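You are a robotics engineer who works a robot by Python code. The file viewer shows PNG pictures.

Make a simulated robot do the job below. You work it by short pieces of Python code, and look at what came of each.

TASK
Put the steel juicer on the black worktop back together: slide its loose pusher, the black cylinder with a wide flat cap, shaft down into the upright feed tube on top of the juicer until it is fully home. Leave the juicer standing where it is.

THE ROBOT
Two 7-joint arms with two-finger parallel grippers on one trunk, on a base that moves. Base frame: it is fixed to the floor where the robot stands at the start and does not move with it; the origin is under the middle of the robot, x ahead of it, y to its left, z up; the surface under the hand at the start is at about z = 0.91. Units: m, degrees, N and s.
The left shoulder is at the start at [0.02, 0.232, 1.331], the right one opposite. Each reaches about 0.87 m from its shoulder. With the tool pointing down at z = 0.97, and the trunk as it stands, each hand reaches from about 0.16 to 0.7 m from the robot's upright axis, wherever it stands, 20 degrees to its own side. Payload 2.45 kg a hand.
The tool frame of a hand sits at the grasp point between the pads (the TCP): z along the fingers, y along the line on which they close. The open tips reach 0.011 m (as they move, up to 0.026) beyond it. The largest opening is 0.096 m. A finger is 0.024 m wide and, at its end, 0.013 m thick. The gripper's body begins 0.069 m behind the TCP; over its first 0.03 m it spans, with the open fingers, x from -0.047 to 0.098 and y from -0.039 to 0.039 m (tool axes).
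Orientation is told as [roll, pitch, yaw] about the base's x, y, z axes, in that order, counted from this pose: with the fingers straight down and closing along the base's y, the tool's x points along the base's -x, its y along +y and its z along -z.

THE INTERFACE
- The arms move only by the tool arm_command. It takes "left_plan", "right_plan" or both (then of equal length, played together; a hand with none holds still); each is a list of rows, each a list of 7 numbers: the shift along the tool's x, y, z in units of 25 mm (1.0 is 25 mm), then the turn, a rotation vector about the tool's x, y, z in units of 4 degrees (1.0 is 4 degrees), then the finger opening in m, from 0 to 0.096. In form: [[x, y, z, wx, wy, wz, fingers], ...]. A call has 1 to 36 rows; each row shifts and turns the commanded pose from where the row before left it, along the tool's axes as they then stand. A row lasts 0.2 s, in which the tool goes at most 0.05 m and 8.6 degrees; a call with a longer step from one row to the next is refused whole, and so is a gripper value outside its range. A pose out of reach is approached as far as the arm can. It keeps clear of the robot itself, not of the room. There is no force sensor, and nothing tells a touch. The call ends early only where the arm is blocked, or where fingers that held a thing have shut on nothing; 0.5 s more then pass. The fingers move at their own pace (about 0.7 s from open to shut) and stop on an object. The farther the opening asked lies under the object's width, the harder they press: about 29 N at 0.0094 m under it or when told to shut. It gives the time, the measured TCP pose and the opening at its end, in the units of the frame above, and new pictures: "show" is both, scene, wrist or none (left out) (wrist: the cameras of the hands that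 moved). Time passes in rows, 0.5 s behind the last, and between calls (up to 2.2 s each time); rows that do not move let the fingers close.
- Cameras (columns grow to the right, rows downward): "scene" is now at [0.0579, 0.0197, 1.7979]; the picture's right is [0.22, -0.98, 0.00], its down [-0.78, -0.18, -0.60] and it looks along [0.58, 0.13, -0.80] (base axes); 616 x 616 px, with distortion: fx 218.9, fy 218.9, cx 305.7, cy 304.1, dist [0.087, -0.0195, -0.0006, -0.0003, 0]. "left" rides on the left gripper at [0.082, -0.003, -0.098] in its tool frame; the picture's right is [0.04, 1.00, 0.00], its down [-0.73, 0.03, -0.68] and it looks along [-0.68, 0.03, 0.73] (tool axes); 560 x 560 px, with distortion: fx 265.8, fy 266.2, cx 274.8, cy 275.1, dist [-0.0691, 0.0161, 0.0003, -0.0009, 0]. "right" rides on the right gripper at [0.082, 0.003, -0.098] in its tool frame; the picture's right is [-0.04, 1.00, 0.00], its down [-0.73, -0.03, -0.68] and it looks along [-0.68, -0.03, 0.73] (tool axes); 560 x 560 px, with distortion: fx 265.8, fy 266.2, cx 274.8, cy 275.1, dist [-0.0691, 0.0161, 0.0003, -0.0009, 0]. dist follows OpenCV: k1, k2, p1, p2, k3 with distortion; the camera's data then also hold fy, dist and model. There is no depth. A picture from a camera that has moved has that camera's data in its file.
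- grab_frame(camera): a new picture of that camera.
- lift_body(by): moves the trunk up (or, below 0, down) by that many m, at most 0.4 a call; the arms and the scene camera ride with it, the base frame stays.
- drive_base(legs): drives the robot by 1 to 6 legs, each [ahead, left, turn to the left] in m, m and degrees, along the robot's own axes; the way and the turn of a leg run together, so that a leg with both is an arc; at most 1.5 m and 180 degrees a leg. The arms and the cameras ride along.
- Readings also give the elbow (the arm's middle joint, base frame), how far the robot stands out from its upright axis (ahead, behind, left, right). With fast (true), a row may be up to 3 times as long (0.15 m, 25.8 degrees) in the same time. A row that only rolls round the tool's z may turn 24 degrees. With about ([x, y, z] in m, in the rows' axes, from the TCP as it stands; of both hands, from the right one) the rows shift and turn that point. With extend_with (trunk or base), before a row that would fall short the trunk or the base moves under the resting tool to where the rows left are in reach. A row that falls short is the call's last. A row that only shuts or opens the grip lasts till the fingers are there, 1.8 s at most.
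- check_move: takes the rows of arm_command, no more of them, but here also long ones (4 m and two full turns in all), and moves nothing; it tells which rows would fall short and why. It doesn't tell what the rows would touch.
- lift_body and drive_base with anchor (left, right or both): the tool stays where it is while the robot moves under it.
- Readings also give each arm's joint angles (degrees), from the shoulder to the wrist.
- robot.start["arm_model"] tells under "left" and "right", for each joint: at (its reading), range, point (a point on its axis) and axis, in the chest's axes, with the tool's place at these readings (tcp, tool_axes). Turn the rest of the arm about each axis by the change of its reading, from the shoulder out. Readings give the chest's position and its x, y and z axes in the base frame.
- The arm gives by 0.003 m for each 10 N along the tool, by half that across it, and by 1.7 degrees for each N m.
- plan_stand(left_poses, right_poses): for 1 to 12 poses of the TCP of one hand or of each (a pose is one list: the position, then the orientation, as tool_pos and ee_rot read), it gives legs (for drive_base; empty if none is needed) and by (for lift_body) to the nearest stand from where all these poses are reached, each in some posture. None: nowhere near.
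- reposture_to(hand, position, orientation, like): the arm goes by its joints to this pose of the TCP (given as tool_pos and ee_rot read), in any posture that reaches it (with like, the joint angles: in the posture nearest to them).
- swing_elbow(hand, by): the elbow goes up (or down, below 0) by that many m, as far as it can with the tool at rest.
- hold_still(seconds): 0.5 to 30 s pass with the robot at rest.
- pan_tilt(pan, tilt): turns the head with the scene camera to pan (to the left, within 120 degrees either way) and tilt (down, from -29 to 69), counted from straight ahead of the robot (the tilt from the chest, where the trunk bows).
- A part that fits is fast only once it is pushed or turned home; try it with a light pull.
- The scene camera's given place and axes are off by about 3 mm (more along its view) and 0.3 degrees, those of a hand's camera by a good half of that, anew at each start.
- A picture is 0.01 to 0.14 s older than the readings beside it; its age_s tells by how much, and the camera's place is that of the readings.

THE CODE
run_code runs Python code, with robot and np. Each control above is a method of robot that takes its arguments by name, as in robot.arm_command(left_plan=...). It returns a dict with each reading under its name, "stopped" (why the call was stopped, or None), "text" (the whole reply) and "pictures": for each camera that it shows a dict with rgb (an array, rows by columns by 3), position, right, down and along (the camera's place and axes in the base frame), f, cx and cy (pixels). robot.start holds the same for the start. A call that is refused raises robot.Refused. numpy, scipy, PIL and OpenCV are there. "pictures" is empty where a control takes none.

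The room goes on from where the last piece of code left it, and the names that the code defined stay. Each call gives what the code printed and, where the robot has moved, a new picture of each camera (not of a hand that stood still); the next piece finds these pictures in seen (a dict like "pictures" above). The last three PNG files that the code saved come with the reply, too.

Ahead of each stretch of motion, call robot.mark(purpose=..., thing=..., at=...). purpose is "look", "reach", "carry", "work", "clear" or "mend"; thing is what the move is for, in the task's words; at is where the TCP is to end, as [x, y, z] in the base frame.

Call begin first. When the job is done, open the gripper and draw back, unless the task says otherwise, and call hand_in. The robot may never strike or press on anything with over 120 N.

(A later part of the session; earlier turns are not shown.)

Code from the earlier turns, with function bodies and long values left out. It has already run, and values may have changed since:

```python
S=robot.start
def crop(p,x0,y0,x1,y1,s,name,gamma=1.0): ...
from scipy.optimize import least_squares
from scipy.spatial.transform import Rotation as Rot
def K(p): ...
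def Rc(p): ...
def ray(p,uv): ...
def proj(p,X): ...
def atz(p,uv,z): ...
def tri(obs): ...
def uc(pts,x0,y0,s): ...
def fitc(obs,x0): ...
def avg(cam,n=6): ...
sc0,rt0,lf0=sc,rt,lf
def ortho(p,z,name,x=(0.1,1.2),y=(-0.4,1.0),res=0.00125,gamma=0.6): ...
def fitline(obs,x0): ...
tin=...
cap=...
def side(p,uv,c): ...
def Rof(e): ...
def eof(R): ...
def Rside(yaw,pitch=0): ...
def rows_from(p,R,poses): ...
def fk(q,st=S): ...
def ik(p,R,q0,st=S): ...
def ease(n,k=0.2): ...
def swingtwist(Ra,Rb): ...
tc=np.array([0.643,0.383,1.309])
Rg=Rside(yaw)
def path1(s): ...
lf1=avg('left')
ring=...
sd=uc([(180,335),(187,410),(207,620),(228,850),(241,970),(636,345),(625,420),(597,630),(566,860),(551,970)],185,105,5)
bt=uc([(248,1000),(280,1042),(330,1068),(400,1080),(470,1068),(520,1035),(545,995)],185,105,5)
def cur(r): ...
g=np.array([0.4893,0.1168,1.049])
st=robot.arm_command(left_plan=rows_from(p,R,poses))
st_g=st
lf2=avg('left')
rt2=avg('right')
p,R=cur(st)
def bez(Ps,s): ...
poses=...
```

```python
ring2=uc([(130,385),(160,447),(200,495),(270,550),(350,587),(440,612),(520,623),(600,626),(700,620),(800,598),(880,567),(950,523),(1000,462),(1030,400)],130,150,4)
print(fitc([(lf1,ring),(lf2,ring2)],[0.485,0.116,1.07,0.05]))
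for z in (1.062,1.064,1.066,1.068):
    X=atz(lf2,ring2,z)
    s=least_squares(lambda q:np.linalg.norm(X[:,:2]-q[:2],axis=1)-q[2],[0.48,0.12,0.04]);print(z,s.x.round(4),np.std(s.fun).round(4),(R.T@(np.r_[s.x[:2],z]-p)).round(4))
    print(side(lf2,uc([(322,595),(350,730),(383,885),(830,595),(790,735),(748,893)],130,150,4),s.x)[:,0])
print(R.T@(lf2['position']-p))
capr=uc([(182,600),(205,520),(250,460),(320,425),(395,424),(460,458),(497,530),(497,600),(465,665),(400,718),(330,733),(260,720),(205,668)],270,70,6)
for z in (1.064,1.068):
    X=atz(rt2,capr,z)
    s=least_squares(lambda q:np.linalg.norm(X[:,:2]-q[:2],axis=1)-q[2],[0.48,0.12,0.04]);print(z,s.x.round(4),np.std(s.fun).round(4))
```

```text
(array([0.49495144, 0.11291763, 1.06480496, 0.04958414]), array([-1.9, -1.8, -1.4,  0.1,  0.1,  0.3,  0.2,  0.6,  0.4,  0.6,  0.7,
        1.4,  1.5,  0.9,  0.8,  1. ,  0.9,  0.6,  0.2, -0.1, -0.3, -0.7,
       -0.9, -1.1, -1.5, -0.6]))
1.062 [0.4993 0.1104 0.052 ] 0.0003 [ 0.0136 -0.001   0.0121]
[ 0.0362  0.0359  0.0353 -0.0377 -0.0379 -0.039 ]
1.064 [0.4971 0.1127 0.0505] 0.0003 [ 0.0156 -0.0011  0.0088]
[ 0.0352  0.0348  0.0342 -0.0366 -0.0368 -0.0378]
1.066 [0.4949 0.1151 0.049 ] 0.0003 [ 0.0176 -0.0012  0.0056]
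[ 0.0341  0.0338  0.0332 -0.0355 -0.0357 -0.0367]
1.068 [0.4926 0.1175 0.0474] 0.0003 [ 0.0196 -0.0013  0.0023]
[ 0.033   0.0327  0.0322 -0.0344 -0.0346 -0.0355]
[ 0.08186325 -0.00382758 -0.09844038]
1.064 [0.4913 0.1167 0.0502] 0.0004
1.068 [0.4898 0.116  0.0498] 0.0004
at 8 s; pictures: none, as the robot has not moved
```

```python
camo=R.T@(lf2['position']-p);camR=R.T@Rc(lf2)
def vcam(a,b):
    c=dict(lf2);c['position']=a+b@camo;M=b@camR;c['right'],c['down'],c['along']=M.T;return c
yt=0;e=np.array([0.639,0.383,1.468])
def path2(s): return (bez([p,p+[0,0,0.26],[0.51,0.25,1.52],e],s),Rside(-45+(yt+45)*s),0.055)
th=np.linspace(0,2*np.pi,40)
def circ(c,r): return np.array(c)+r*np.c_[np.cos(th),np.sin(th),0*th]
for s in np.arange(0.4,1.01,0.05):
    a,b,_=path2(s);uv=proj(vcam(a,b),circ(tc,0.042));print(round(s,2),a.round(3),'end z',round(a[2]-0.139,3),'dist',np.linalg.norm(a[:2]-tc[:2]).round(3),uv.min(0).round(),uv.max(0).round())
```

```text
0.4 [0.505 0.173 1.323] end z 1.184 dist 0.251 [-330.  207.] [-38. 290.]
0.45 [0.51  0.186 1.35 ] end z 1.211 dist 0.237 [-151.  230.] [ 17. 308.]
0.5 [0.516 0.201 1.375] end z 1.236 dist 0.222 [-68. 248.] [ 61. 321.]
0.55 [0.523 0.216 1.398] end z 1.259 dist 0.206 [-13. 262.] [ 97. 333.]
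0.6 [0.531 0.232 1.418] end z 1.279 dist 0.188 [ 30. 274.] [128. 343.]
0.65 [0.54  0.249 1.435] end z 1.296 dist 0.169 [ 64. 284.] [156. 352.]
0.7 [0.55  0.267 1.449] end z 1.31 dist 0.149 [ 94. 294.] [180. 361.]
0.75 [0.561 0.286 1.461] end z 1.322 dist 0.127 [120. 302.] [203. 370.]
0.8 [0.574 0.304 1.469] end z 1.33 dist 0.105 [143. 311.] [225. 381.]
0.85 [0.588 0.324 1.474] end z 1.335 dist 0.081 [164. 320.] [247. 393.]
0.9 [0.603 0.343 1.476] end z 1.337 dist 0.056 [184. 330.] [268. 406.]
0.95 [0.62  0.363 1.474] end z 1.335 dist 0.03 [203. 340.] [291. 423.]
1.0 [0.639 0.383 1.468] end z 1.329 dist 0.004 [222. 352.] [315. 444.]
at 8 s; pictures: none, as the robot has not moved
```

```python
poses=[path2(0.57*s) for s in ease(14,0.25)]
robot.mark(purpose="carry",thing="pusher",at=poses[-1][0].tolist())
st=robot.arm_command(left_plan=rows_from(p,R,poses));print(st['text']);print(poses[-1][0])
st3=st
lf3=avg('left');rt3=avg('right');sc3=avg('scene')
crop(lf3,0,230,160,400,6,'a.png',0.7)
crop(rt3,340,200,560,460,4,'b.png',0.7)
crop(lf3,130,150,420,390,4,'c.png',0.5)
```

```text
t: 12.0
left_tool_pos: [0.524, 0.2202, 1.4051]
left_ee_rot: [-147.8, 89.8, 12.9]
left_gripper_width: 0.0695
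left_joint angles: [53.3, 58.8, -30.1, 133.3, 31.1, -54.4, -130.7]
left_elbow: [0.187, 0.5185, 1.2373]
right_tool_pos: [0.3833, 0.0244, 1.4728]
right_ee_rot: [-0.1, 0.1, -0.1]
right_gripper_width: 0.096
right_joint angles: [132.2, 8.9, -86.2, 74.8, 129.1, -108.6, 74.1]
right_elbow: [0.2727, -0.2549, 1.5639]
left joints allow a turn about the tool's z of: [60.0, -240.0]
trunk travel left (down, up): [-0.498, 0.069]
robot x, y, heading: [0.001, -0.0006, 0.1]
stands out: [0.56, 0.276, 0.601, 0.319]
chest position: [0.0042, 0.0027, 1.3295]
chest axes: [[1.0, 0.0, -0.0058], [0.0, 1.0, -0.0022], [0.0058, 0.0022, 1.0]]
head pan, tilt: [12.5, 53.3]
[0.52601575 0.22247925 1.40597099]
at 12 s; pictures: scene, left, a.png, b.png, c.png
```

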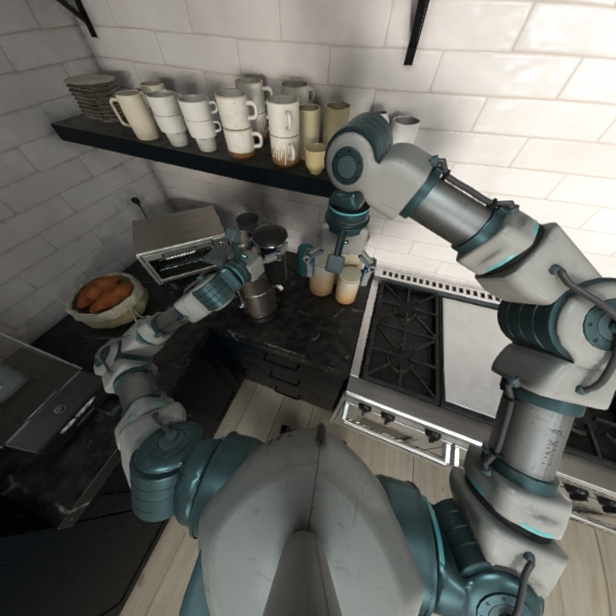

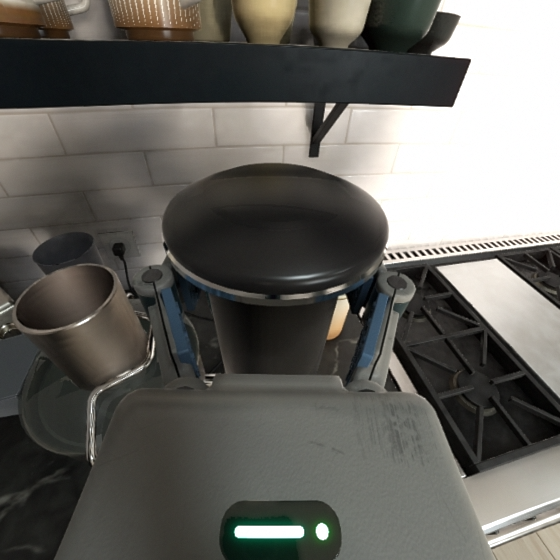

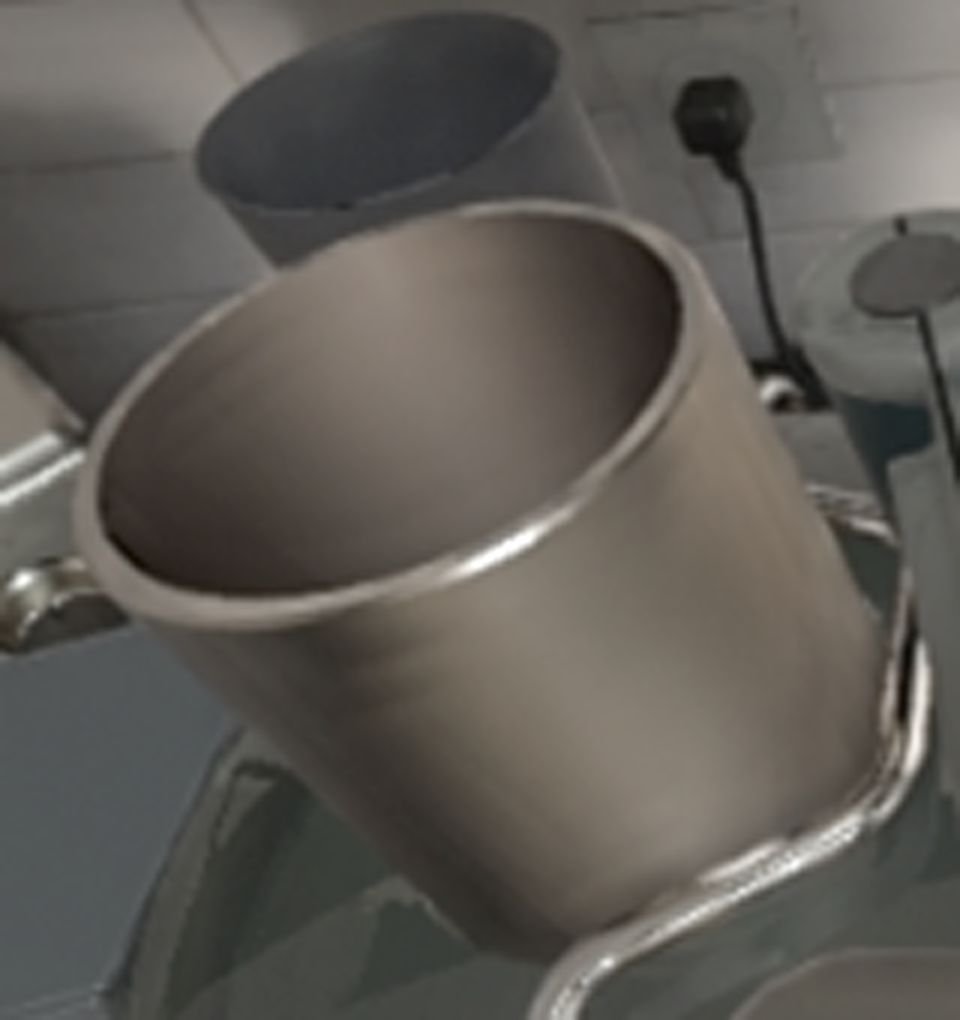

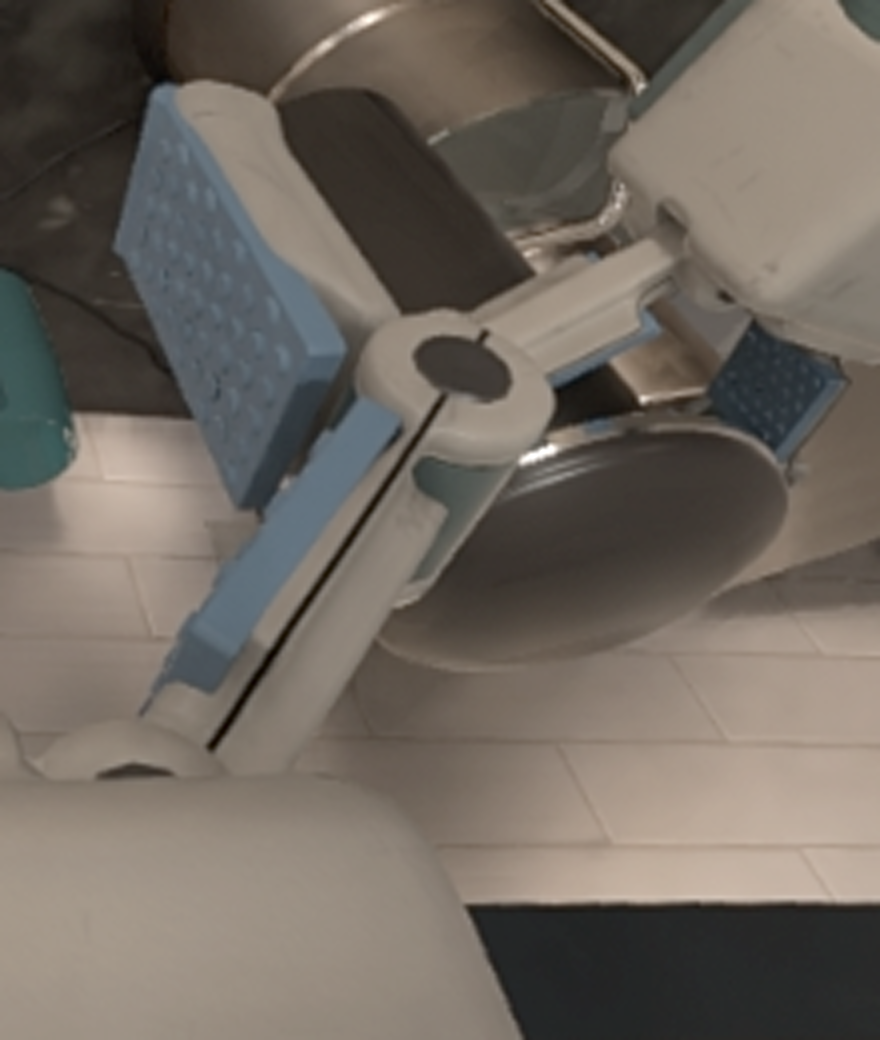

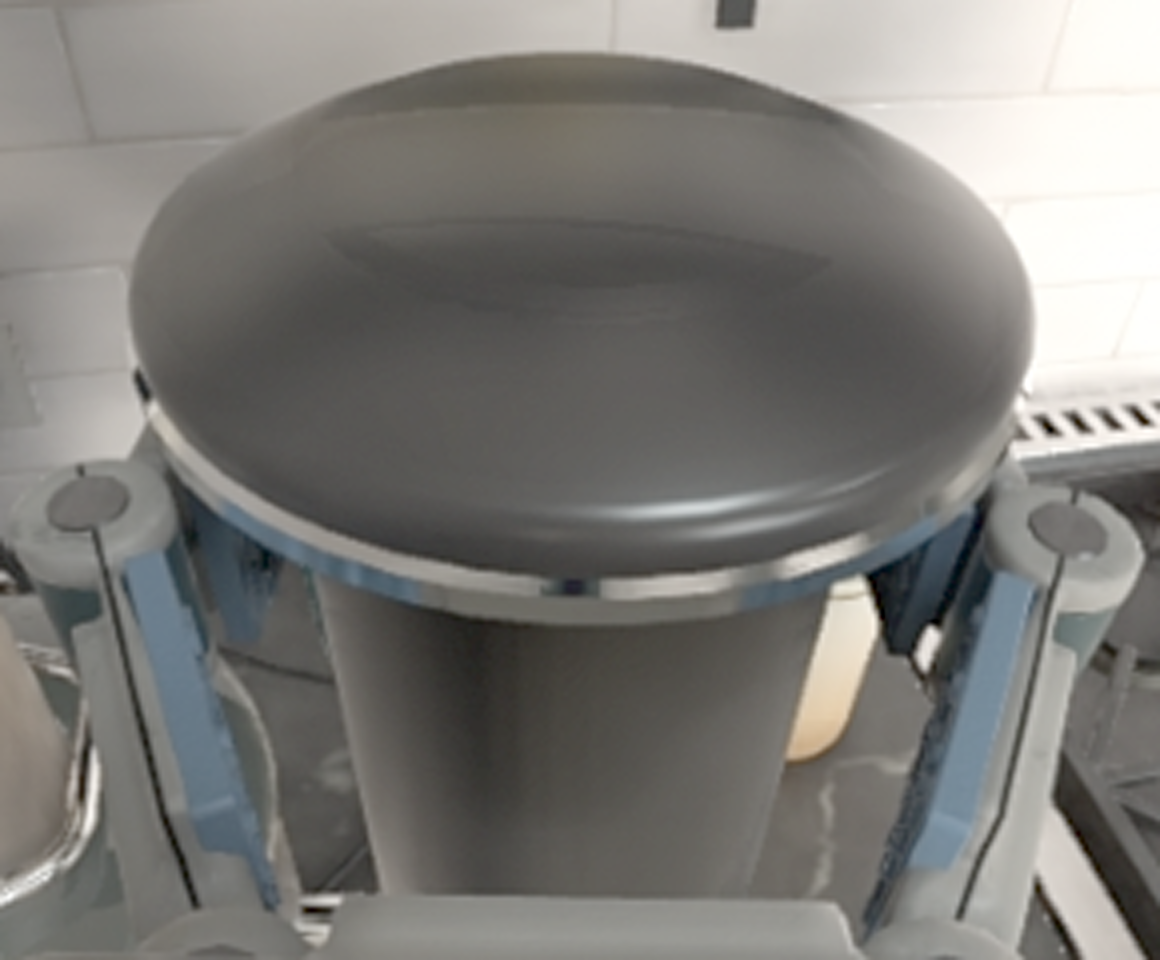

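```python
t3=(lf3,uc([(99,495),(110,450),(150,392),(210,332),(290,277),(380,237),(460,215),(530,209),(600,219),(655,252),(682,305),(672,360),(635,420),(575,480),(500,528),(410,568),(320,591),(240,597),(170,583),(120,548)],0,230,6))
print(fitc([t3,tin[1]],[0.65,0.38,1.3,0.04])[0],fitc([t3,tin[0]],[0.65,0.38,1.3,0.04])[0],fitc([t3]+tin,[0.65,0.38,1.3,0.04])[0])
for z in (1.30,1.304,1.308,1.312):
    X=atz(*t3,z)
    s=least_squares(lambda q:np.linalg.norm(X[:,:2]-q[:2],axis=1)-q[2],[0.65,0.38,0.04]);print(z,s.x.round(4),np.std(s.fun).round(4))
print('tube sides lf3',side(lf3,uc([(160,635),(300,780),(450,925),(725,320),(790,460),(870,625)],0,230,6),tc))
p3,R3=cur(st3);ax=p3+R3@[0,0,0.004]
print('shaft lf3',side(lf3,uc([(320,590),(350,740),(381,890),(828,595),(791,735),(750,893)],130,150,4),ax))
print('shaft rt3',side(rt3,uc([(400,115),(460,187),(530,270)],340,200,4),ax))
crop(lf0,255,300,365,385,9,'a.png',0.7)
crop(sc3,235,210,305,295,12,'b.png',0.5)
```

```text
[0.63381209 0.37123752 1.31739407 0.03792764] [0.62274172 0.36481914 1.32943189 0.03587107] [0.63820382 0.37516743 1.31476642 0.03829029]
1.3 [0.6573 0.3824 0.0419] 0.0004
1.304 [0.6526 0.3797 0.041 ] 0.0004
1.308 [0.6478 0.3771 0.0401] 0.0004
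1.312 [0.643  0.3744 0.0392] 0.0004
tube sides lf3 [[ 0.0364  1.2935]
 [ 0.0372  1.2546]
 [ 0.0373  1.2039]
 [-0.0511  1.298 ]
 [-0.0505  1.2625]
 [-0.05    1.2112]]
shaft lf3 [[ 0.035   1.3877]
 [ 0.0349  1.3549]
 [ 0.0345  1.3085]
 [-0.0327  1.3905]
 [-0.0333  1.3611]
 [-0.0344  1.3152]]
shaft rt3 [[0.0361 1.2672]
 [0.0363 1.3085]
 [0.0369 1.3485]]
at 12 s; pictures: a.png, b.png
```

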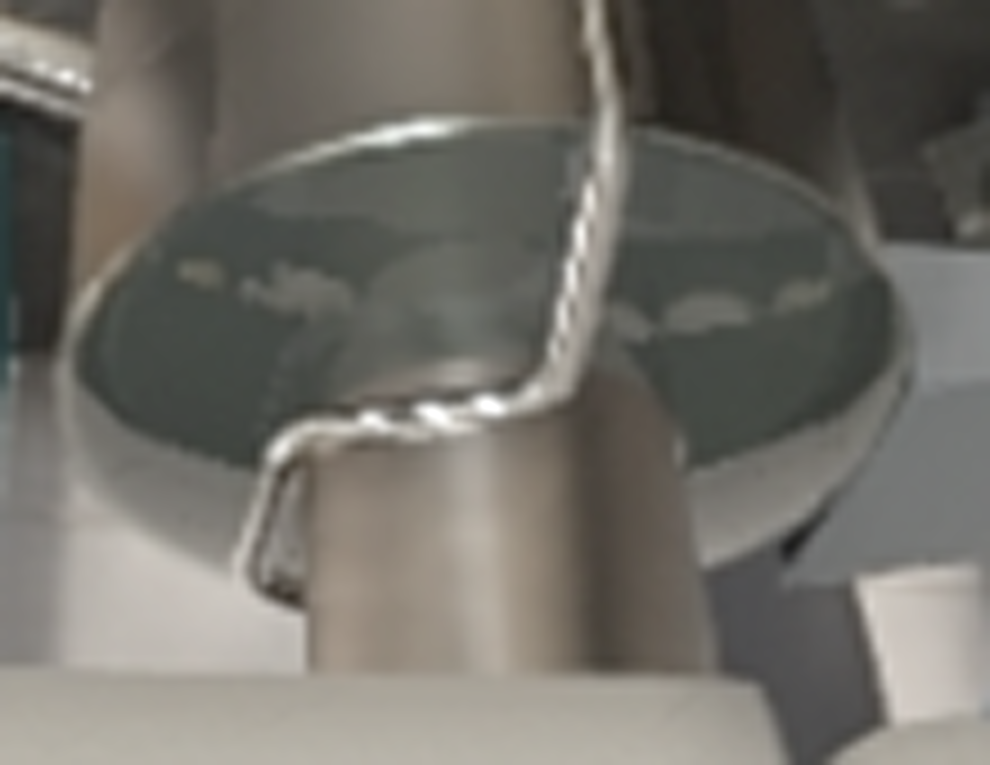

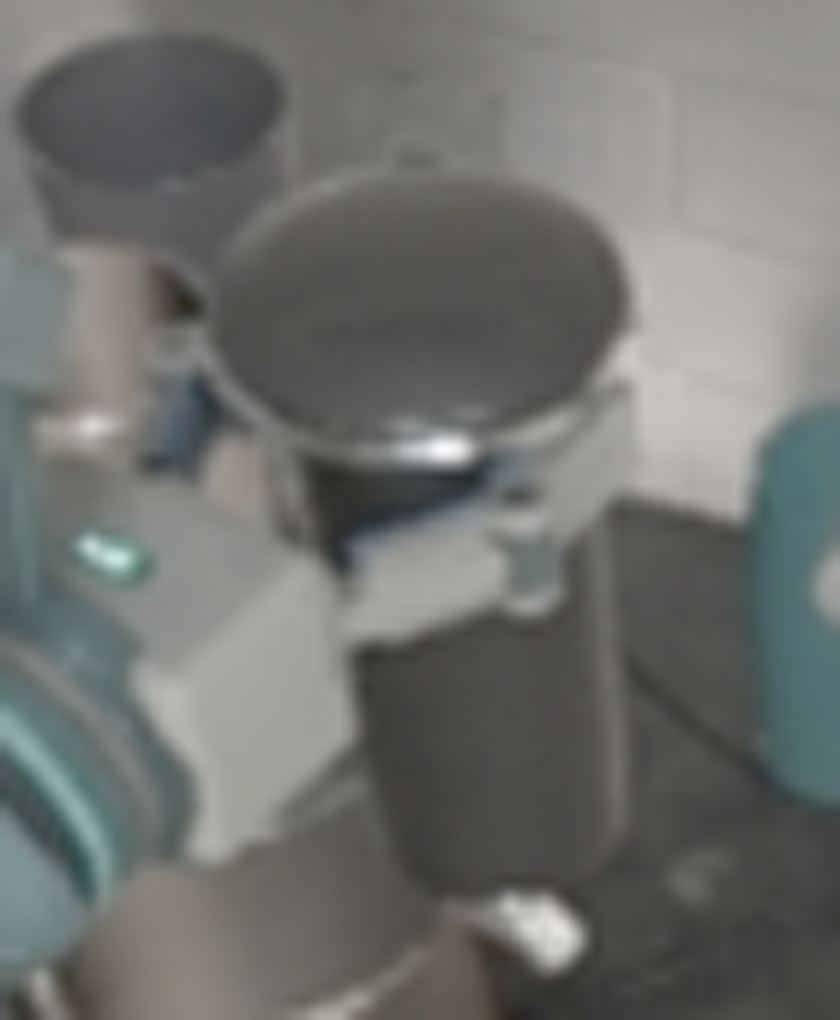

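```python
views={'sc0':(sc0,'s',None),'rt0':(rt0,'r',None),'lf0':(lf0,'l',None),'lf1':(lf1,'l',None),'lf2':(lf2,'l','h2'),'rt2':(rt2,'r',None),'lf3':(lf3,'l','h3'),'rt3':(rt3,'r',None),'sc3':(sc3,'s',None)}
hands={'h2':cur(st_g),'h3':cur(st3)}
O=[('sc0','tin',None,tin[0][1]),('rt0','tin',None,tin[1][1]),('lf3','tin',None,t3[1]),
('lf3','tside',None,uc([(160,635),(300,780),(450,925),(725,320),(790,460),(870,625)],0,230,6)),
('lf0','tside',None,uc([(305,620),(307,665),(690,500),(718,665)],255,300,9)),
('rt0','tside',None,uc([(450,10),(570,145),(700,290),(200,575)],450,260,10)),
('sc0','ring',None,cap[0][1][:8]),('rt0','ring',None,cap[1][1]),('lf0','ring',None,cap[2][1][:8]),('lf1','ring',None,ring),('lf1','pside',None,sd),('lf1','pbot',None,bt),
('lf2','ring','h2',ring2),('rt2','ring','h2',capr),('lf3','ring','h3',ring2),
('lf3','pside','h3',uc([(320,590),(350,740),(381,890),(828,595),(791,735),(750,893)],130,150,4)),
('rt3','pside','h3',uc([(400,115),(460,187),(530,270)],340,200,4)),('rt3','pbot','h3',uc([(285,102),(320,91),(355,88),(385,98)],340,200,4)),
('rt3','ring','h3',uc([(525,452),(580,428),(650,414),(710,419),(760,440)],340,200,4)),
('sc3','pside','h3',uc([(365,730),(390,830),(622,600),(630,720),(634,810)],235,210,12)),
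('sc3','ring','h3',uc([(198,340),(240,415),(320,462),(420,472),(500,452),(580,405),(630,330)],235,210,12))]
def BA(views,hands,O,verbose=True):
    par={'tube':([0.643,0.38,1.31,0.039,0.0435],[.05]*3+[.01,.01]),'pt':([0.49,0.117,1.066],[.05]*3),'dim':([0.049,0.0352,0.034,0.156],[.005,.0008,.002,.01]),'inh':([0.018,0,0.004,0,0],[.01,.0007,.01,.006,.006]),
     's':([0]*6,[.003,.003,.005]+[.005]*3),'r':([0]*6,[.0017,.0017,.003]+[.003]*3),'l':([0]*6,[.0017,.0017,.003]+[.003]*3)}
    for k,v in views.items():
        if v[2] is None: par[k]=([0]*6,[.0006]*3+[.0015]*3)
    for k in hands: par[k]=([0]*6,[.0006]*3+[.0015]*3)
    x0=np.concatenate([v[0] for v in par.values()]);sg=np.concatenate([v[1] for v in par.values()])
    idx={};i=0
    for k,v in par.items(): idx[k]=slice(i,i+len(v[0]));i+=len(v[0])
    D=[ray(views[o[0]][0],o[3])@Rc(views[o[0]][0]) for o in O]
    def f(u,split=False):
        x=x0+u*sg;g=lambda k:x[idx[k]];out=[]
        for o,dc in zip(O,D):
            pv,m,h=views[o[0]];n=g(h or o[0]);M=Rc(pv)
            pos=pv['position']+M@g(m)[:3]+n[:3]
            if h: pos=pos+np.cross(n[3:],pv['position']-hands[h][0])
            M=Rot.from_rotvec(n[3:]).as_matrix()@M@Rot.from_rotvec(g(m)[3:]).as_matrix();d=dc@M.T
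            up=np.array([0,0,1.])
            if o[1][0]=='t': c=g('tube')[:3];rad=g('tube')[3 if o[1]=='tin' else 4]
            else:
                if o[2]:
                    hp,hR=hands[o[2]];n=g(o[2]);hR=Rot.from_rotvec(n[3:]).as_matrix()@hR
                    c=hp+n[:3]+hR@g('inh')[:3];up=hR@np.r_[1,g('inh')[3:]];up/=np.linalg.norm(up)
                else: c=g('pt')
                rad=g('dim')[{'ring':0,'pside':1,'pbot':2}[o[1]]]
                if o[1]=='pbot': c=c-up*g('dim')[3]
            L=np.linalg.norm(c-pos)
            if 'side' in o[1]:
                nn=np.cross(d,up);nn/=np.linalg.norm(nn,axis=1)[:,None];e_=np.abs(nn@(c-pos))-rad
            else:
                X=pos+d*(((c-pos)@up)/(d@up))[:,None]-c;rr=np.linalg.norm(X,axis=1);tg=np.cross(up,X/rr[:,None])
                nn=np.cross(d,tg);nn/=np.linalg.norm(nn,axis=1)[:,None]
                e_=(rr-rad)*np.abs(np.sum(nn*X/rr[:,None],1))
            out.append(e_/L*pv['f'])
        if split: return out
        hp,hR=hands['h2']
        return np.r_[np.concatenate(out)/0.7,u,((hp+g('h2')[:3]+hR@g('inh')[:3])[2]-g('pt')[2])/0.0005]
    s=least_squares(f,np.zeros(len(x0)));x=x0+s.x*sg;sd_=np.sqrt(np.diag(np.linalg.inv(s.jac.T@s.jac)))*sg
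    for k in ['tube','pt','dim','inh','s','r','l']+list(hands): print(k,x[idx[k]].round(4),'+-',sd_[idx[k]].round(4))
    if verbose:
        for o,e_ in zip(O,f(s.x,True)): print(o[:3],round(e_.mean(),2),round(e_.std(),2))
    return {k:x[idx[k]] for k in par}
np.set_printoptions(suppress=True)
B=BA(views,hands,O)
```

```text
tube [0.6353 0.3729 1.3171 0.0384 0.0422] +- [0.0023 0.0011 0.002  0.0004 0.0004]
pt [0.4908 0.1146 1.0676] +- [0.0013 0.001  0.0015]
dim [0.0498 0.0354 0.0352 0.1584] +- [0.0002 0.0002 0.0007 0.0014]
inh [ 0.0193 -0.0005  0.0038 -0.0127 -0.0009] +- [0.0014 0.0005 0.0015 0.0022 0.0037]
s [ 0.0023  0.0014  0.0008 -0.0005  0.0013 -0.0024] +- [0.0023 0.0023 0.0029 0.0032 0.0032 0.0036]
r [-0.0008  0.0009  0.0013 -0.0016 -0.      0.0018] +- [0.0013 0.0011 0.0018 0.0022 0.0024 0.0024]
l [ 0.0009  0.0013 -0.0046  0.0021  0.0001 -0.0014] +- [0.0007 0.0009 0.0018 0.0021 0.0019 0.0021]
h2 [-0.0001 -0.0001 -0.0001 -0.0003 -0.0005  0.    ] +- [0.0006 0.0006 0.0005 0.0015 0.0015 0.0015]
h3 [ 0.0002 -0.     -0.0001 -0.0009  0.0003 -0.    ] +- [0.0006 0.0005 0.0006 0.0014 0.0014 0.0015]
('sc0', 'tin', None) -0.2 0.15
('rt0', 'tin', None) -0.07 0.2
('lf3', 'tin', None) 0.06 0.29
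('lf3', 'tside', None) -0.0 0.33
('lf0', 'tside', None) 0.03 0.04
('rt0', 'tside', None) -0.03 0.28
('sc0', 'ring', None) 0.25 0.23
('rt0', 'ring', None) 0.31 0.24
('lf0', 'ring', None) 0.03 0.37
('lf1', 'ring', None) -0.09 0.45
('lf1', 'pside', None) -0.18 0.13
('lf1', 'pbot', None) 0.06 0.17
('lf2', 'ring', 'h2') 1.12 0.66
('rt2', 'ring', 'h2') 0.07 0.19
('lf3', 'ring', 'h3') -1.13 0.7
('lf3', 'pside', 'h3') 0.27 0.73
('rt3', 'pside', 'h3') -0.18 0.09
('rt3', 'pbot', 'h3') -0.1 0.31
('rt3', 'ring', 'h3') 0.05 0.5
('sc3', 'pside', 'h3') -0.32 0.56
('sc3', 'ring', 'h3') -0.16 0.59
at 12 s; pictures: none, as the robot has not moved
```

```python
gf=robot.grab_frame(camera='left');print(gf['text'])
pS,RS=cur(S);camo=RS.T@(lf0['position']-pS);camR=RS.T@Rc(lf0);print(camo)
def handof(c):
    b=Rc(c)@camR.T;return c['position']-b@camo,b
hands={'h2':handof(lf2),'h3':handof(lf3)}
for k,v in hands.items(): print(k,v[0].round(4),v[1].round(4))
B=BA(views,hands,O)
```

```text
taken
[ 0.08167266 -0.0051     -0.0988576 ]
h2 [0.4895 0.117  1.0486] [[-0.0021 -0.7084  0.7058]
 [ 0.0004 -0.7058 -0.7084]
 [ 1.     -0.0012  0.0017]]
h3 [0.5252 0.219  1.4061] [[-0.0026 -0.3297  0.9441]
 [-0.0004 -0.9441 -0.3297]
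 [ 1.     -0.0013  0.0023]]
tube [0.6348 0.3728 1.3173 0.0385 0.0422] +- [0.0023 0.0011 0.002  0.0004 0.0004]
pt [0.4901 0.1146 1.0678] +- [0.0013 0.001  0.0015]
dim [0.0497 0.0354 0.0352 0.1582] +- [0.0002 0.0002 0.0007 0.0014]
inh [ 0.0192 -0.0009  0.0022 -0.0138 -0.0005] +- [0.0014 0.0005 0.0015 0.0022 0.0037]
s [ 0.0023  0.0012  0.0004 -0.0007  0.0013 -0.0023] +- [0.0023 0.0023 0.0029 0.0032 0.0032 0.0036]
r [-0.0007  0.0011  0.0008 -0.0006 -0.      0.0021] +- [0.0013 0.0011 0.0018 0.0022 0.0024 0.0024]
l [ 0.0016  0.0014 -0.005   0.0024 -0.0007 -0.0012] +- [0.0007 0.0009 0.0018 0.0021 0.0019 0.0021]
h2 [ 0.     -0.0001  0.      0.     -0.     -0.    ] +- [0.0006 0.0006 0.0005 0.0015 0.0015 0.0015]
h3 [ 0.0001  0.0001 -0.0002 -0.0009 -0.0003 -0.    ] +- [0.0006 0.0005 0.0006 0.0014 0.0014 0.0015]
('sc0', 'tin', None) -0.21 0.15
('rt0', 'tin', None) -0.09 0.19
('lf3', 'tin', None) 0.07 0.29
('lf3', 'tside', None) 0.0 0.33
('lf0', 'tside', None) 0.01 0.06
('rt0', 'tside', None) -0.03 0.29
('sc0', 'ring', None) 0.24 0.22
('rt0', 'ring', None) 0.37 0.24
('lf0', 'ring', None) 0.03 0.37
('lf1', 'ring', None) -0.07 0.43
('lf1', 'pside', None) -0.23 0.16
('lf1', 'pbot', None) 0.06 0.18
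('lf2', 'ring', 'h2') -0.02 0.45
('rt2', 'ring', 'h2') 0.12 0.19
('lf3', 'ring', 'h3') -0.03 0.45
('lf3', 'pside', 'h3') 0.31 0.64
('rt3', 'pside', 'h3') -0.17 0.08
('rt3', 'pbot', 'h3') -0.1 0.33
('rt3', 'ring', 'h3') 0.12 0.49
('sc3', 'pside', 'h3') -0.35 0.55
('sc3', 'ring', 'h3') -0.12 0.59
at 12 s; pictures: none, as the robot has not moved
```

```python
tc=B['tube'][:3].copy();yt=-8
def Rfor(B,yaw,k=1.0):
    up=np.r_[1,k*B['inh'][3:]];up/=np.linalg.norm(up)
    return Rside(yaw)@Rot.from_rotvec(np.cross(up,[1,0,0])).as_matrix()
def endo(B):
    up=np.r_[1,B['inh'][3:]];up/=np.linalg.norm(up);return B['inh'][:3]-up*B['dim'][3]
Rh=Rfor(B,yt,0.8);e=tc+[0,0,0.010]-Rh@endo(B);print(e)
p,R=hands['h3']
def slerp(Ra,Rb,s): return Ra@Rot.from_rotvec(Rot.from_matrix(Ra.T@Rb).as_rotvec()*s).as_matrix()
poses=[(bez([p,[0.545,0.255,1.48],[0.615,0.35,1.50],e],s),slerp(R,Rh,s),0.055) for s in ease(11,0.3)]
for a,b,_ in poses:
    en=a+b@endo(B);print(np.linalg.norm(en[:2]-tc[:2]).round(3),round(en[2]-tc[2],3))
robot.mark(purpose="carry",thing="pusher",at=e.tolist())
st=robot.arm_command(left_plan=rows_from(p,R,poses));print(st['text'])
lf4=avg('left');rt4=avg('right');sc4=avg('scene')
print(handof(lf4))
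crop(lf4,130,150,420,400,3,'a.png',0.5)
crop(rt4,450,260,560,430,6,'b.png',0.6)
crop(sc4,200,170,280,275,10,'c.png',0.6)
```

```text
[0.63252689 0.37287837 1.46626533]
0.187 -0.046
0.178 -0.034
0.161 -0.016
0.134 0.003
0.105 0.016
0.075 0.024
0.047 0.026
0.023 0.023
0.008 0.017
0.002 0.012
0.0 0.01
t: 14.5
left_tool_pos: [0.6347, 0.3762, 1.465]
left_ee_rot: [-49.8, 89.1, 122.0]
left_gripper_width: 0.0695
left_joint angles: [65.7, 60.0, -32.0, 103.1, 45.5, -45.6, -150.7]
left_elbow: [0.2004, 0.5185, 1.2787]
right_tool_pos: [0.3835, 0.0245, 1.4728]
right_ee_rot: [-0.1, 0.1, -0.1]
right_gripper_width: 0.096
right_joint angles: [132.2, 9.1, -86.2, 75.1, 129.1, -108.5, 74.2]
right_elbow: [0.2742, -0.258, 1.5621]
left joints allow a turn about the tool's z of: [40.0, -360.0]
trunk travel left (down, up): [-0.498, 0.069]
robot x, y, heading: [0.001, -0.0006, 0.1]
stands out: [0.661, 0.276, 0.605, 0.319]
chest position: [0.0058, 0.0039, 1.3298]
chest axes: [[1.0, 0.0, -0.0062], [0.0, 1.0, -0.0027], [0.0062, 0.0027, 1.0]]
head pan, tilt: [12.5, 53.3]
(array([0.63436041, 0.37393006, 1.46471241]), array([[ 0.00902871, -0.14353756,  0.98960368],
       [-0.01291351, -0.98957823, -0.14341605],
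       [ 0.99987585, -0.01148439, -0.01078819]]))
at 15 s; pictures: scene, left, a.png, b.png, c.png
```

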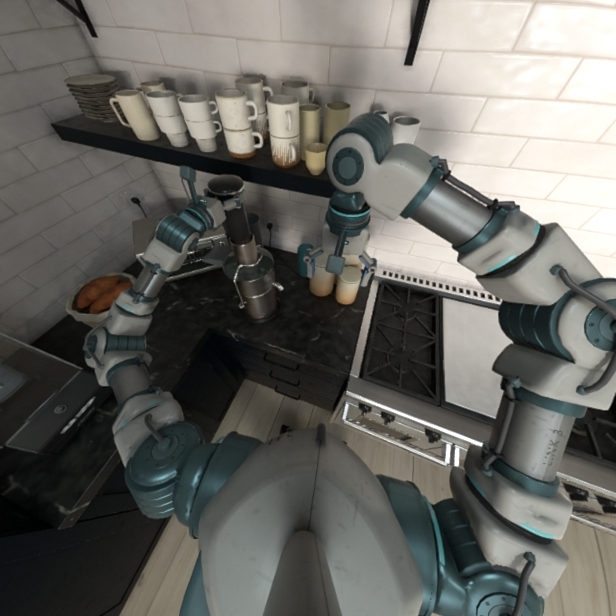

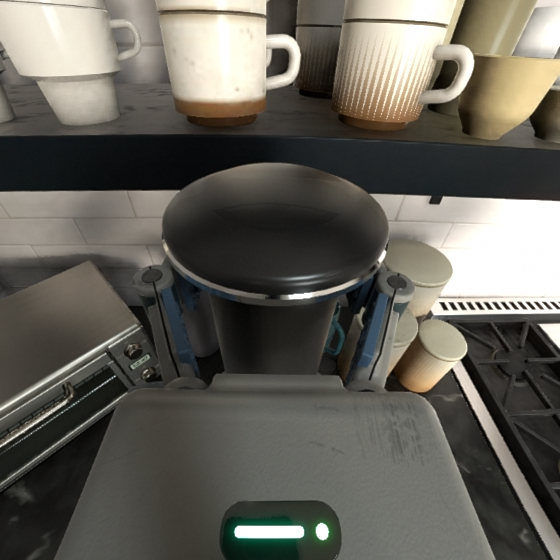

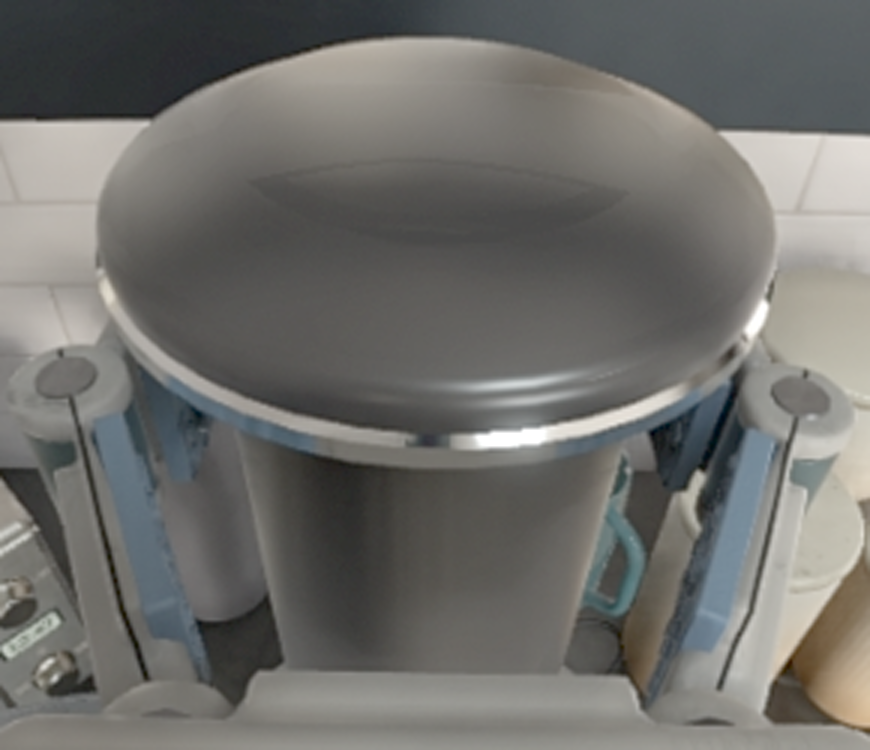

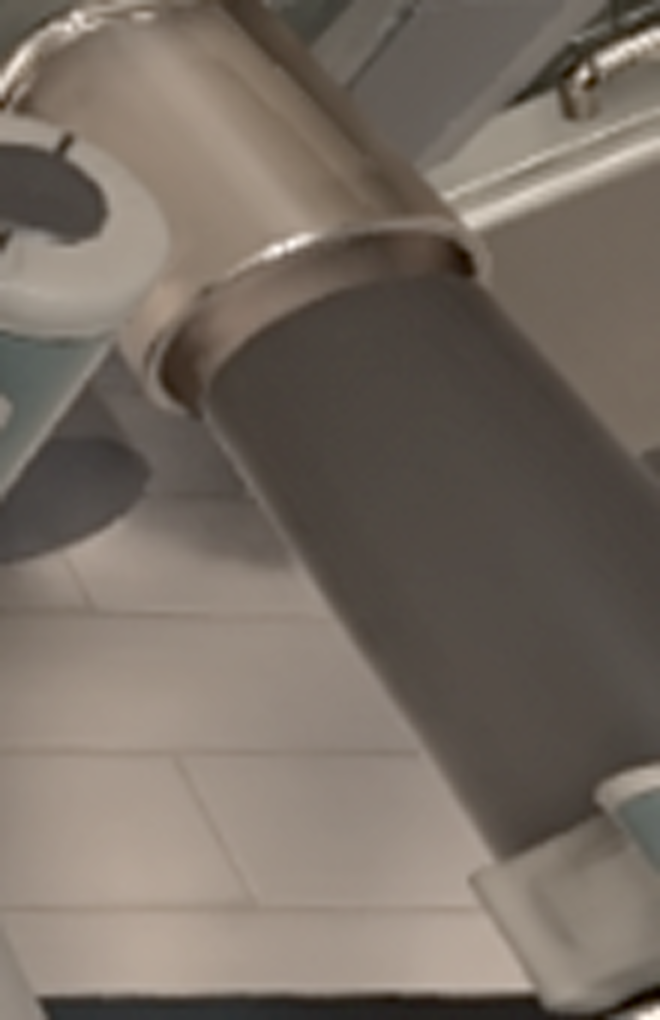

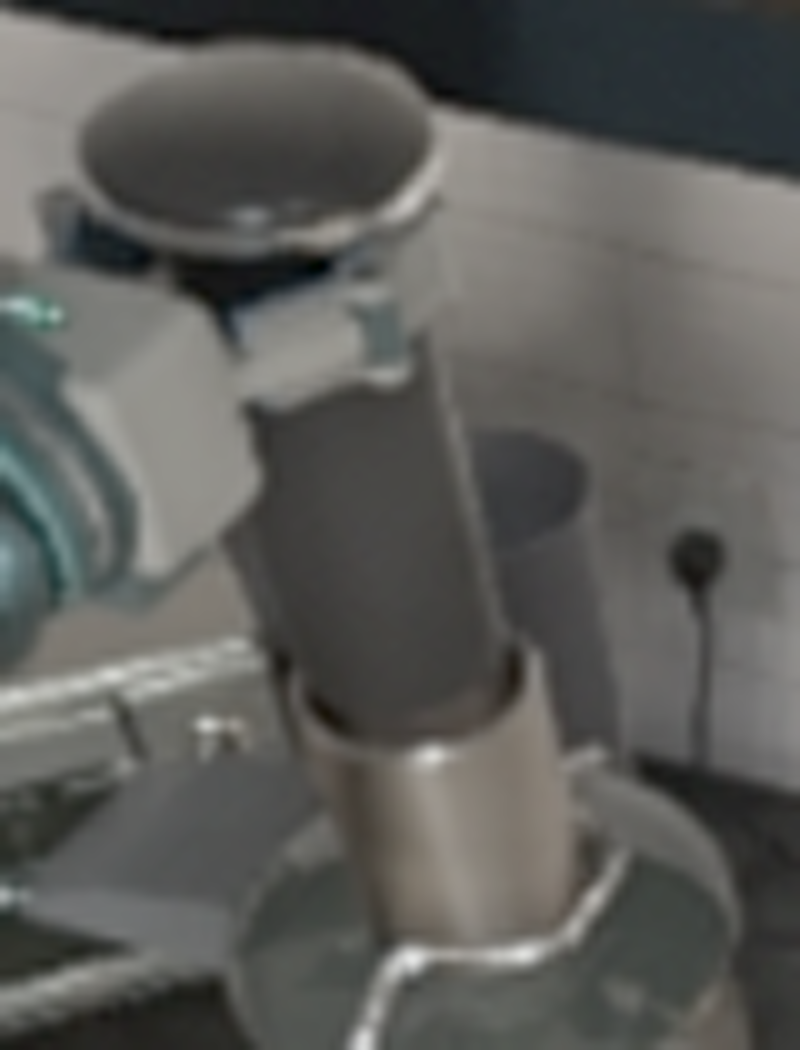

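```python
views.update({'lf4':(lf4,'l','h4'),'rt4':(rt4,'r',None),'sc4':(sc4,'s',None)});hands['h4']=handof(lf4)
O4=[('rt4','pside','h4',uc([(205,418),(290,550),(390,700),(495,858),(492,292),(560,372),(640,465)],450,260,6)),
('rt4','pbot','h4',uc([(213,380),(250,340),(300,310),(360,287),(420,277),(460,280)],450,260,6)),
('rt4','tin',None,uc([(160,370),(172,338),(205,303),(255,272),(315,246),(375,230),(415,228),(452,239),(474,264),(170,395)],450,260,6)),
('rt4','tside',None,uc([(270,8),(345,90),(420,174),(122,345)],450,260,6)),
('sc4','pside','h4',uc([(452,370),(480,500),(508,630),(262,560),(290,660)],200,170,10)),
('sc4','tin',None,uc([(303,697),(318,724),(350,741),(395,748),(440,744),(482,728),(514,700),(526,668)],200,170,10)),
('sc4','ring','h4',uc([(72,180),(105,222),(170,250),(250,257),(330,246),(400,216),(440,170)],200,170,10))]
B=BA(views,hands,O+O4)
p,R=hands['h4'];Rt=Rot.from_rotvec(B['h4'][3:]).as_matrix()@R
print('end-tube',(p+B['h4'][:3]+Rt@endo(B)-B['tube'][:3]).round(4),'cap-tube',(p+B['h4'][:3]+Rt@B['inh'][:3]-B['tube'][:3]).round(4))
print(side(rt4,O4[0][3],tc),side(rt4,O4[3][3],tc))
```

```text
tube [0.635  0.3727 1.3167 0.0384 0.0422] +- [0.002  0.0011 0.0018 0.0003 0.0004]
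pt [0.4898 0.1149 1.068 ] +- [0.0013 0.001  0.0014]
dim [0.0495 0.0352 0.0355 0.1562] +- [0.0002 0.0002 0.0007 0.0011]
inh [ 0.0194 -0.0009  0.0021 -0.0138 -0.0011] +- [0.0014 0.0005 0.0014 0.0022 0.0035]
s [ 0.0022  0.0009  0.0007 -0.0014  0.0012 -0.0023] +- [0.0023 0.0023 0.0027 0.0031 0.0031 0.0033]
r [-0.0004  0.0008  0.0017  0.0001  0.0001  0.0022] +- [0.0012 0.0011 0.0017 0.0021 0.0023 0.0021]
l [ 0.0016  0.0014 -0.0046  0.0029 -0.0009 -0.0014] +- [0.0007 0.0009 0.0018 0.0021 0.0019 0.002 ]
h2 [-0.0001 -0.0001  0.      0.     -0.     -0.    ] +- [0.0006 0.0006 0.0005 0.0015 0.0015 0.0015]
h3 [-0.0001  0.     -0.0005 -0.0009 -0.      0.0001] +- [0.0005 0.0005 0.0005 0.0014 0.0014 0.0014]
h4 [ 0.0001  0.0001  0.0003  0.0001 -0.0003  0.    ] +- [0.0006 0.0006 0.0006 0.0015 0.0015 0.0015]
('sc0', 'tin', None) -0.21 0.14
('rt0', 'tin', None) -0.09 0.19
('lf3', 'tin', None) 0.11 0.3
('lf3', 'tside', None) 0.07 0.32
('lf0', 'tside', None) 0.04 0.08
('rt0', 'tside', None) 0.02 0.34
('sc0', 'ring', None) 0.29 0.18
('rt0', 'ring', None) 0.41 0.24
('lf0', 'ring', None) 0.05 0.37
('lf1', 'ring', None) -0.1 0.44
('lf1', 'pside', None) -0.24 0.16
('lf1', 'pbot', None) 0.11 0.32
('lf2', 'ring', 'h2') -0.04 0.46
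('rt2', 'ring', 'h2') 0.17 0.19
('lf3', 'ring', 'h3') -0.04 0.46
('lf3', 'pside', 'h3') 0.34 0.65
('rt3', 'pside', 'h3') -0.17 0.07
('rt3', 'pbot', 'h3') 0.09 0.18
('rt3', 'ring', 'h3') 0.08 0.47
('sc3', 'pside', 'h3') -0.3 0.55
('sc3', 'ring', 'h3') -0.09 0.57
('rt4', 'pside', 'h4') -0.22 0.12
('rt4', 'pbot', 'h4') -0.28 0.13
('rt4', 'tin', None) -0.01 0.18
('rt4', 'tside', None) -0.27 0.13
('sc4', 'pside', 'h4') 0.21 0.23
('sc4', 'tin', None) -0.24 0.07
('sc4', 'ring', 'h4') 0.2 0.14
end-tube [0.0004 0.0015 0.0114] cap-tube [0.0019 0.0017 0.1676]
[[-0.0327  1.3283]
 [-0.0331  1.3683]
 [-0.0329  1.4081]
 [-0.0329  1.4444]
 [ 0.0372  1.3294]
 [ 0.0367  1.3538]
 [ 0.0363  1.3796]] [[ 0.0431  1.2259]
 [ 0.0431  1.2612]
 [ 0.0428  1.2933]
 [-0.04    1.2998]]
at 15 s; pictures: none, as the robot has not moved
```

```python
tc=B['tube'][:3].copy()
Rh=Rfor(B,-8.2,1.0);e0=tc-Rh@endo(B)
p,R=hands['h4'];print(p,e0)
poses=[(np.r_[(p[:2]+e0[:2])/2,e0[2]+0.009],slerp(R,Rh,0.5),0.055)]+[(e0+[0,0,dz],Rh,0.055) for dz in (0.005,0.0,-0.005,-0.010,-0.014)]
robot.mark(purpose="work",thing="pusher into the feed tube",at=poses[-1][0].tolist())
st=robot.arm_command(left_plan=rows_from(p,R,poses));print(st['text'])
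lf5=avg('left',3);rt5=avg('right');sc5=avg('scene')
print(handof(lf5))
crop(lf5,130,150,420,400,3,'a.png',0.5)
crop(rt5,450,260,560,430,6,'b.png',0.6)
crop(sc5,200,170,280,275,10,'c.png',0.6)
```

```text
[0.63436041 0.37393006 1.46471241] [0.63282025 0.37239975 1.45355621]
t: 16.0
left_tool_pos: [0.6307, 0.3737, 1.4384]
left_ee_rot: [-104.6, 89.2, 67.6]
left_gripper_width: 0.0695
left_joint angles: [60.6, 61.3, -31.2, 105.8, 41.0, -42.6, -146.8]
left_elbow: [0.1887, 0.526, 1.2649]
right_tool_pos: [0.3832, 0.0245, 1.4729]
right_ee_rot: [-0.1, 0.1, -0.1]
right_gripper_width: 0.096
right_joint angles: [132.2, 9.1, -86.2, 75.1, 129.2, -108.5, 74.2]
right_elbow: [0.2742, -0.258, 1.5621]
left joints allow a turn about the tool's z of: [100.0, -360.0]
trunk travel left (down, up): [-0.498, 0.069]
robot x, y, heading: [0.001, -0.0006, 0.1]
stands out: [0.658, 0.276, 0.609, 0.319]
chest position: [0.0055, 0.0039, 1.3297]
chest axes: [[1.0, 0.0, -0.0059], [0.0, 1.0, -0.0027], [0.0059, 0.0027, 1.0]]
head pan, tilt: [12.5, 53.3]
(array([0.63155531, 0.37246018, 1.43872717]), array([[-0.00560064, -0.13845015,  0.99035357],
       [-0.01351457, -0.99026817, -0.13851463],
       [ 0.99989299, -0.01415998,  0.00367505]]))
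at 16 s; pictures: scene, left, a.png, b.png, c.png
```

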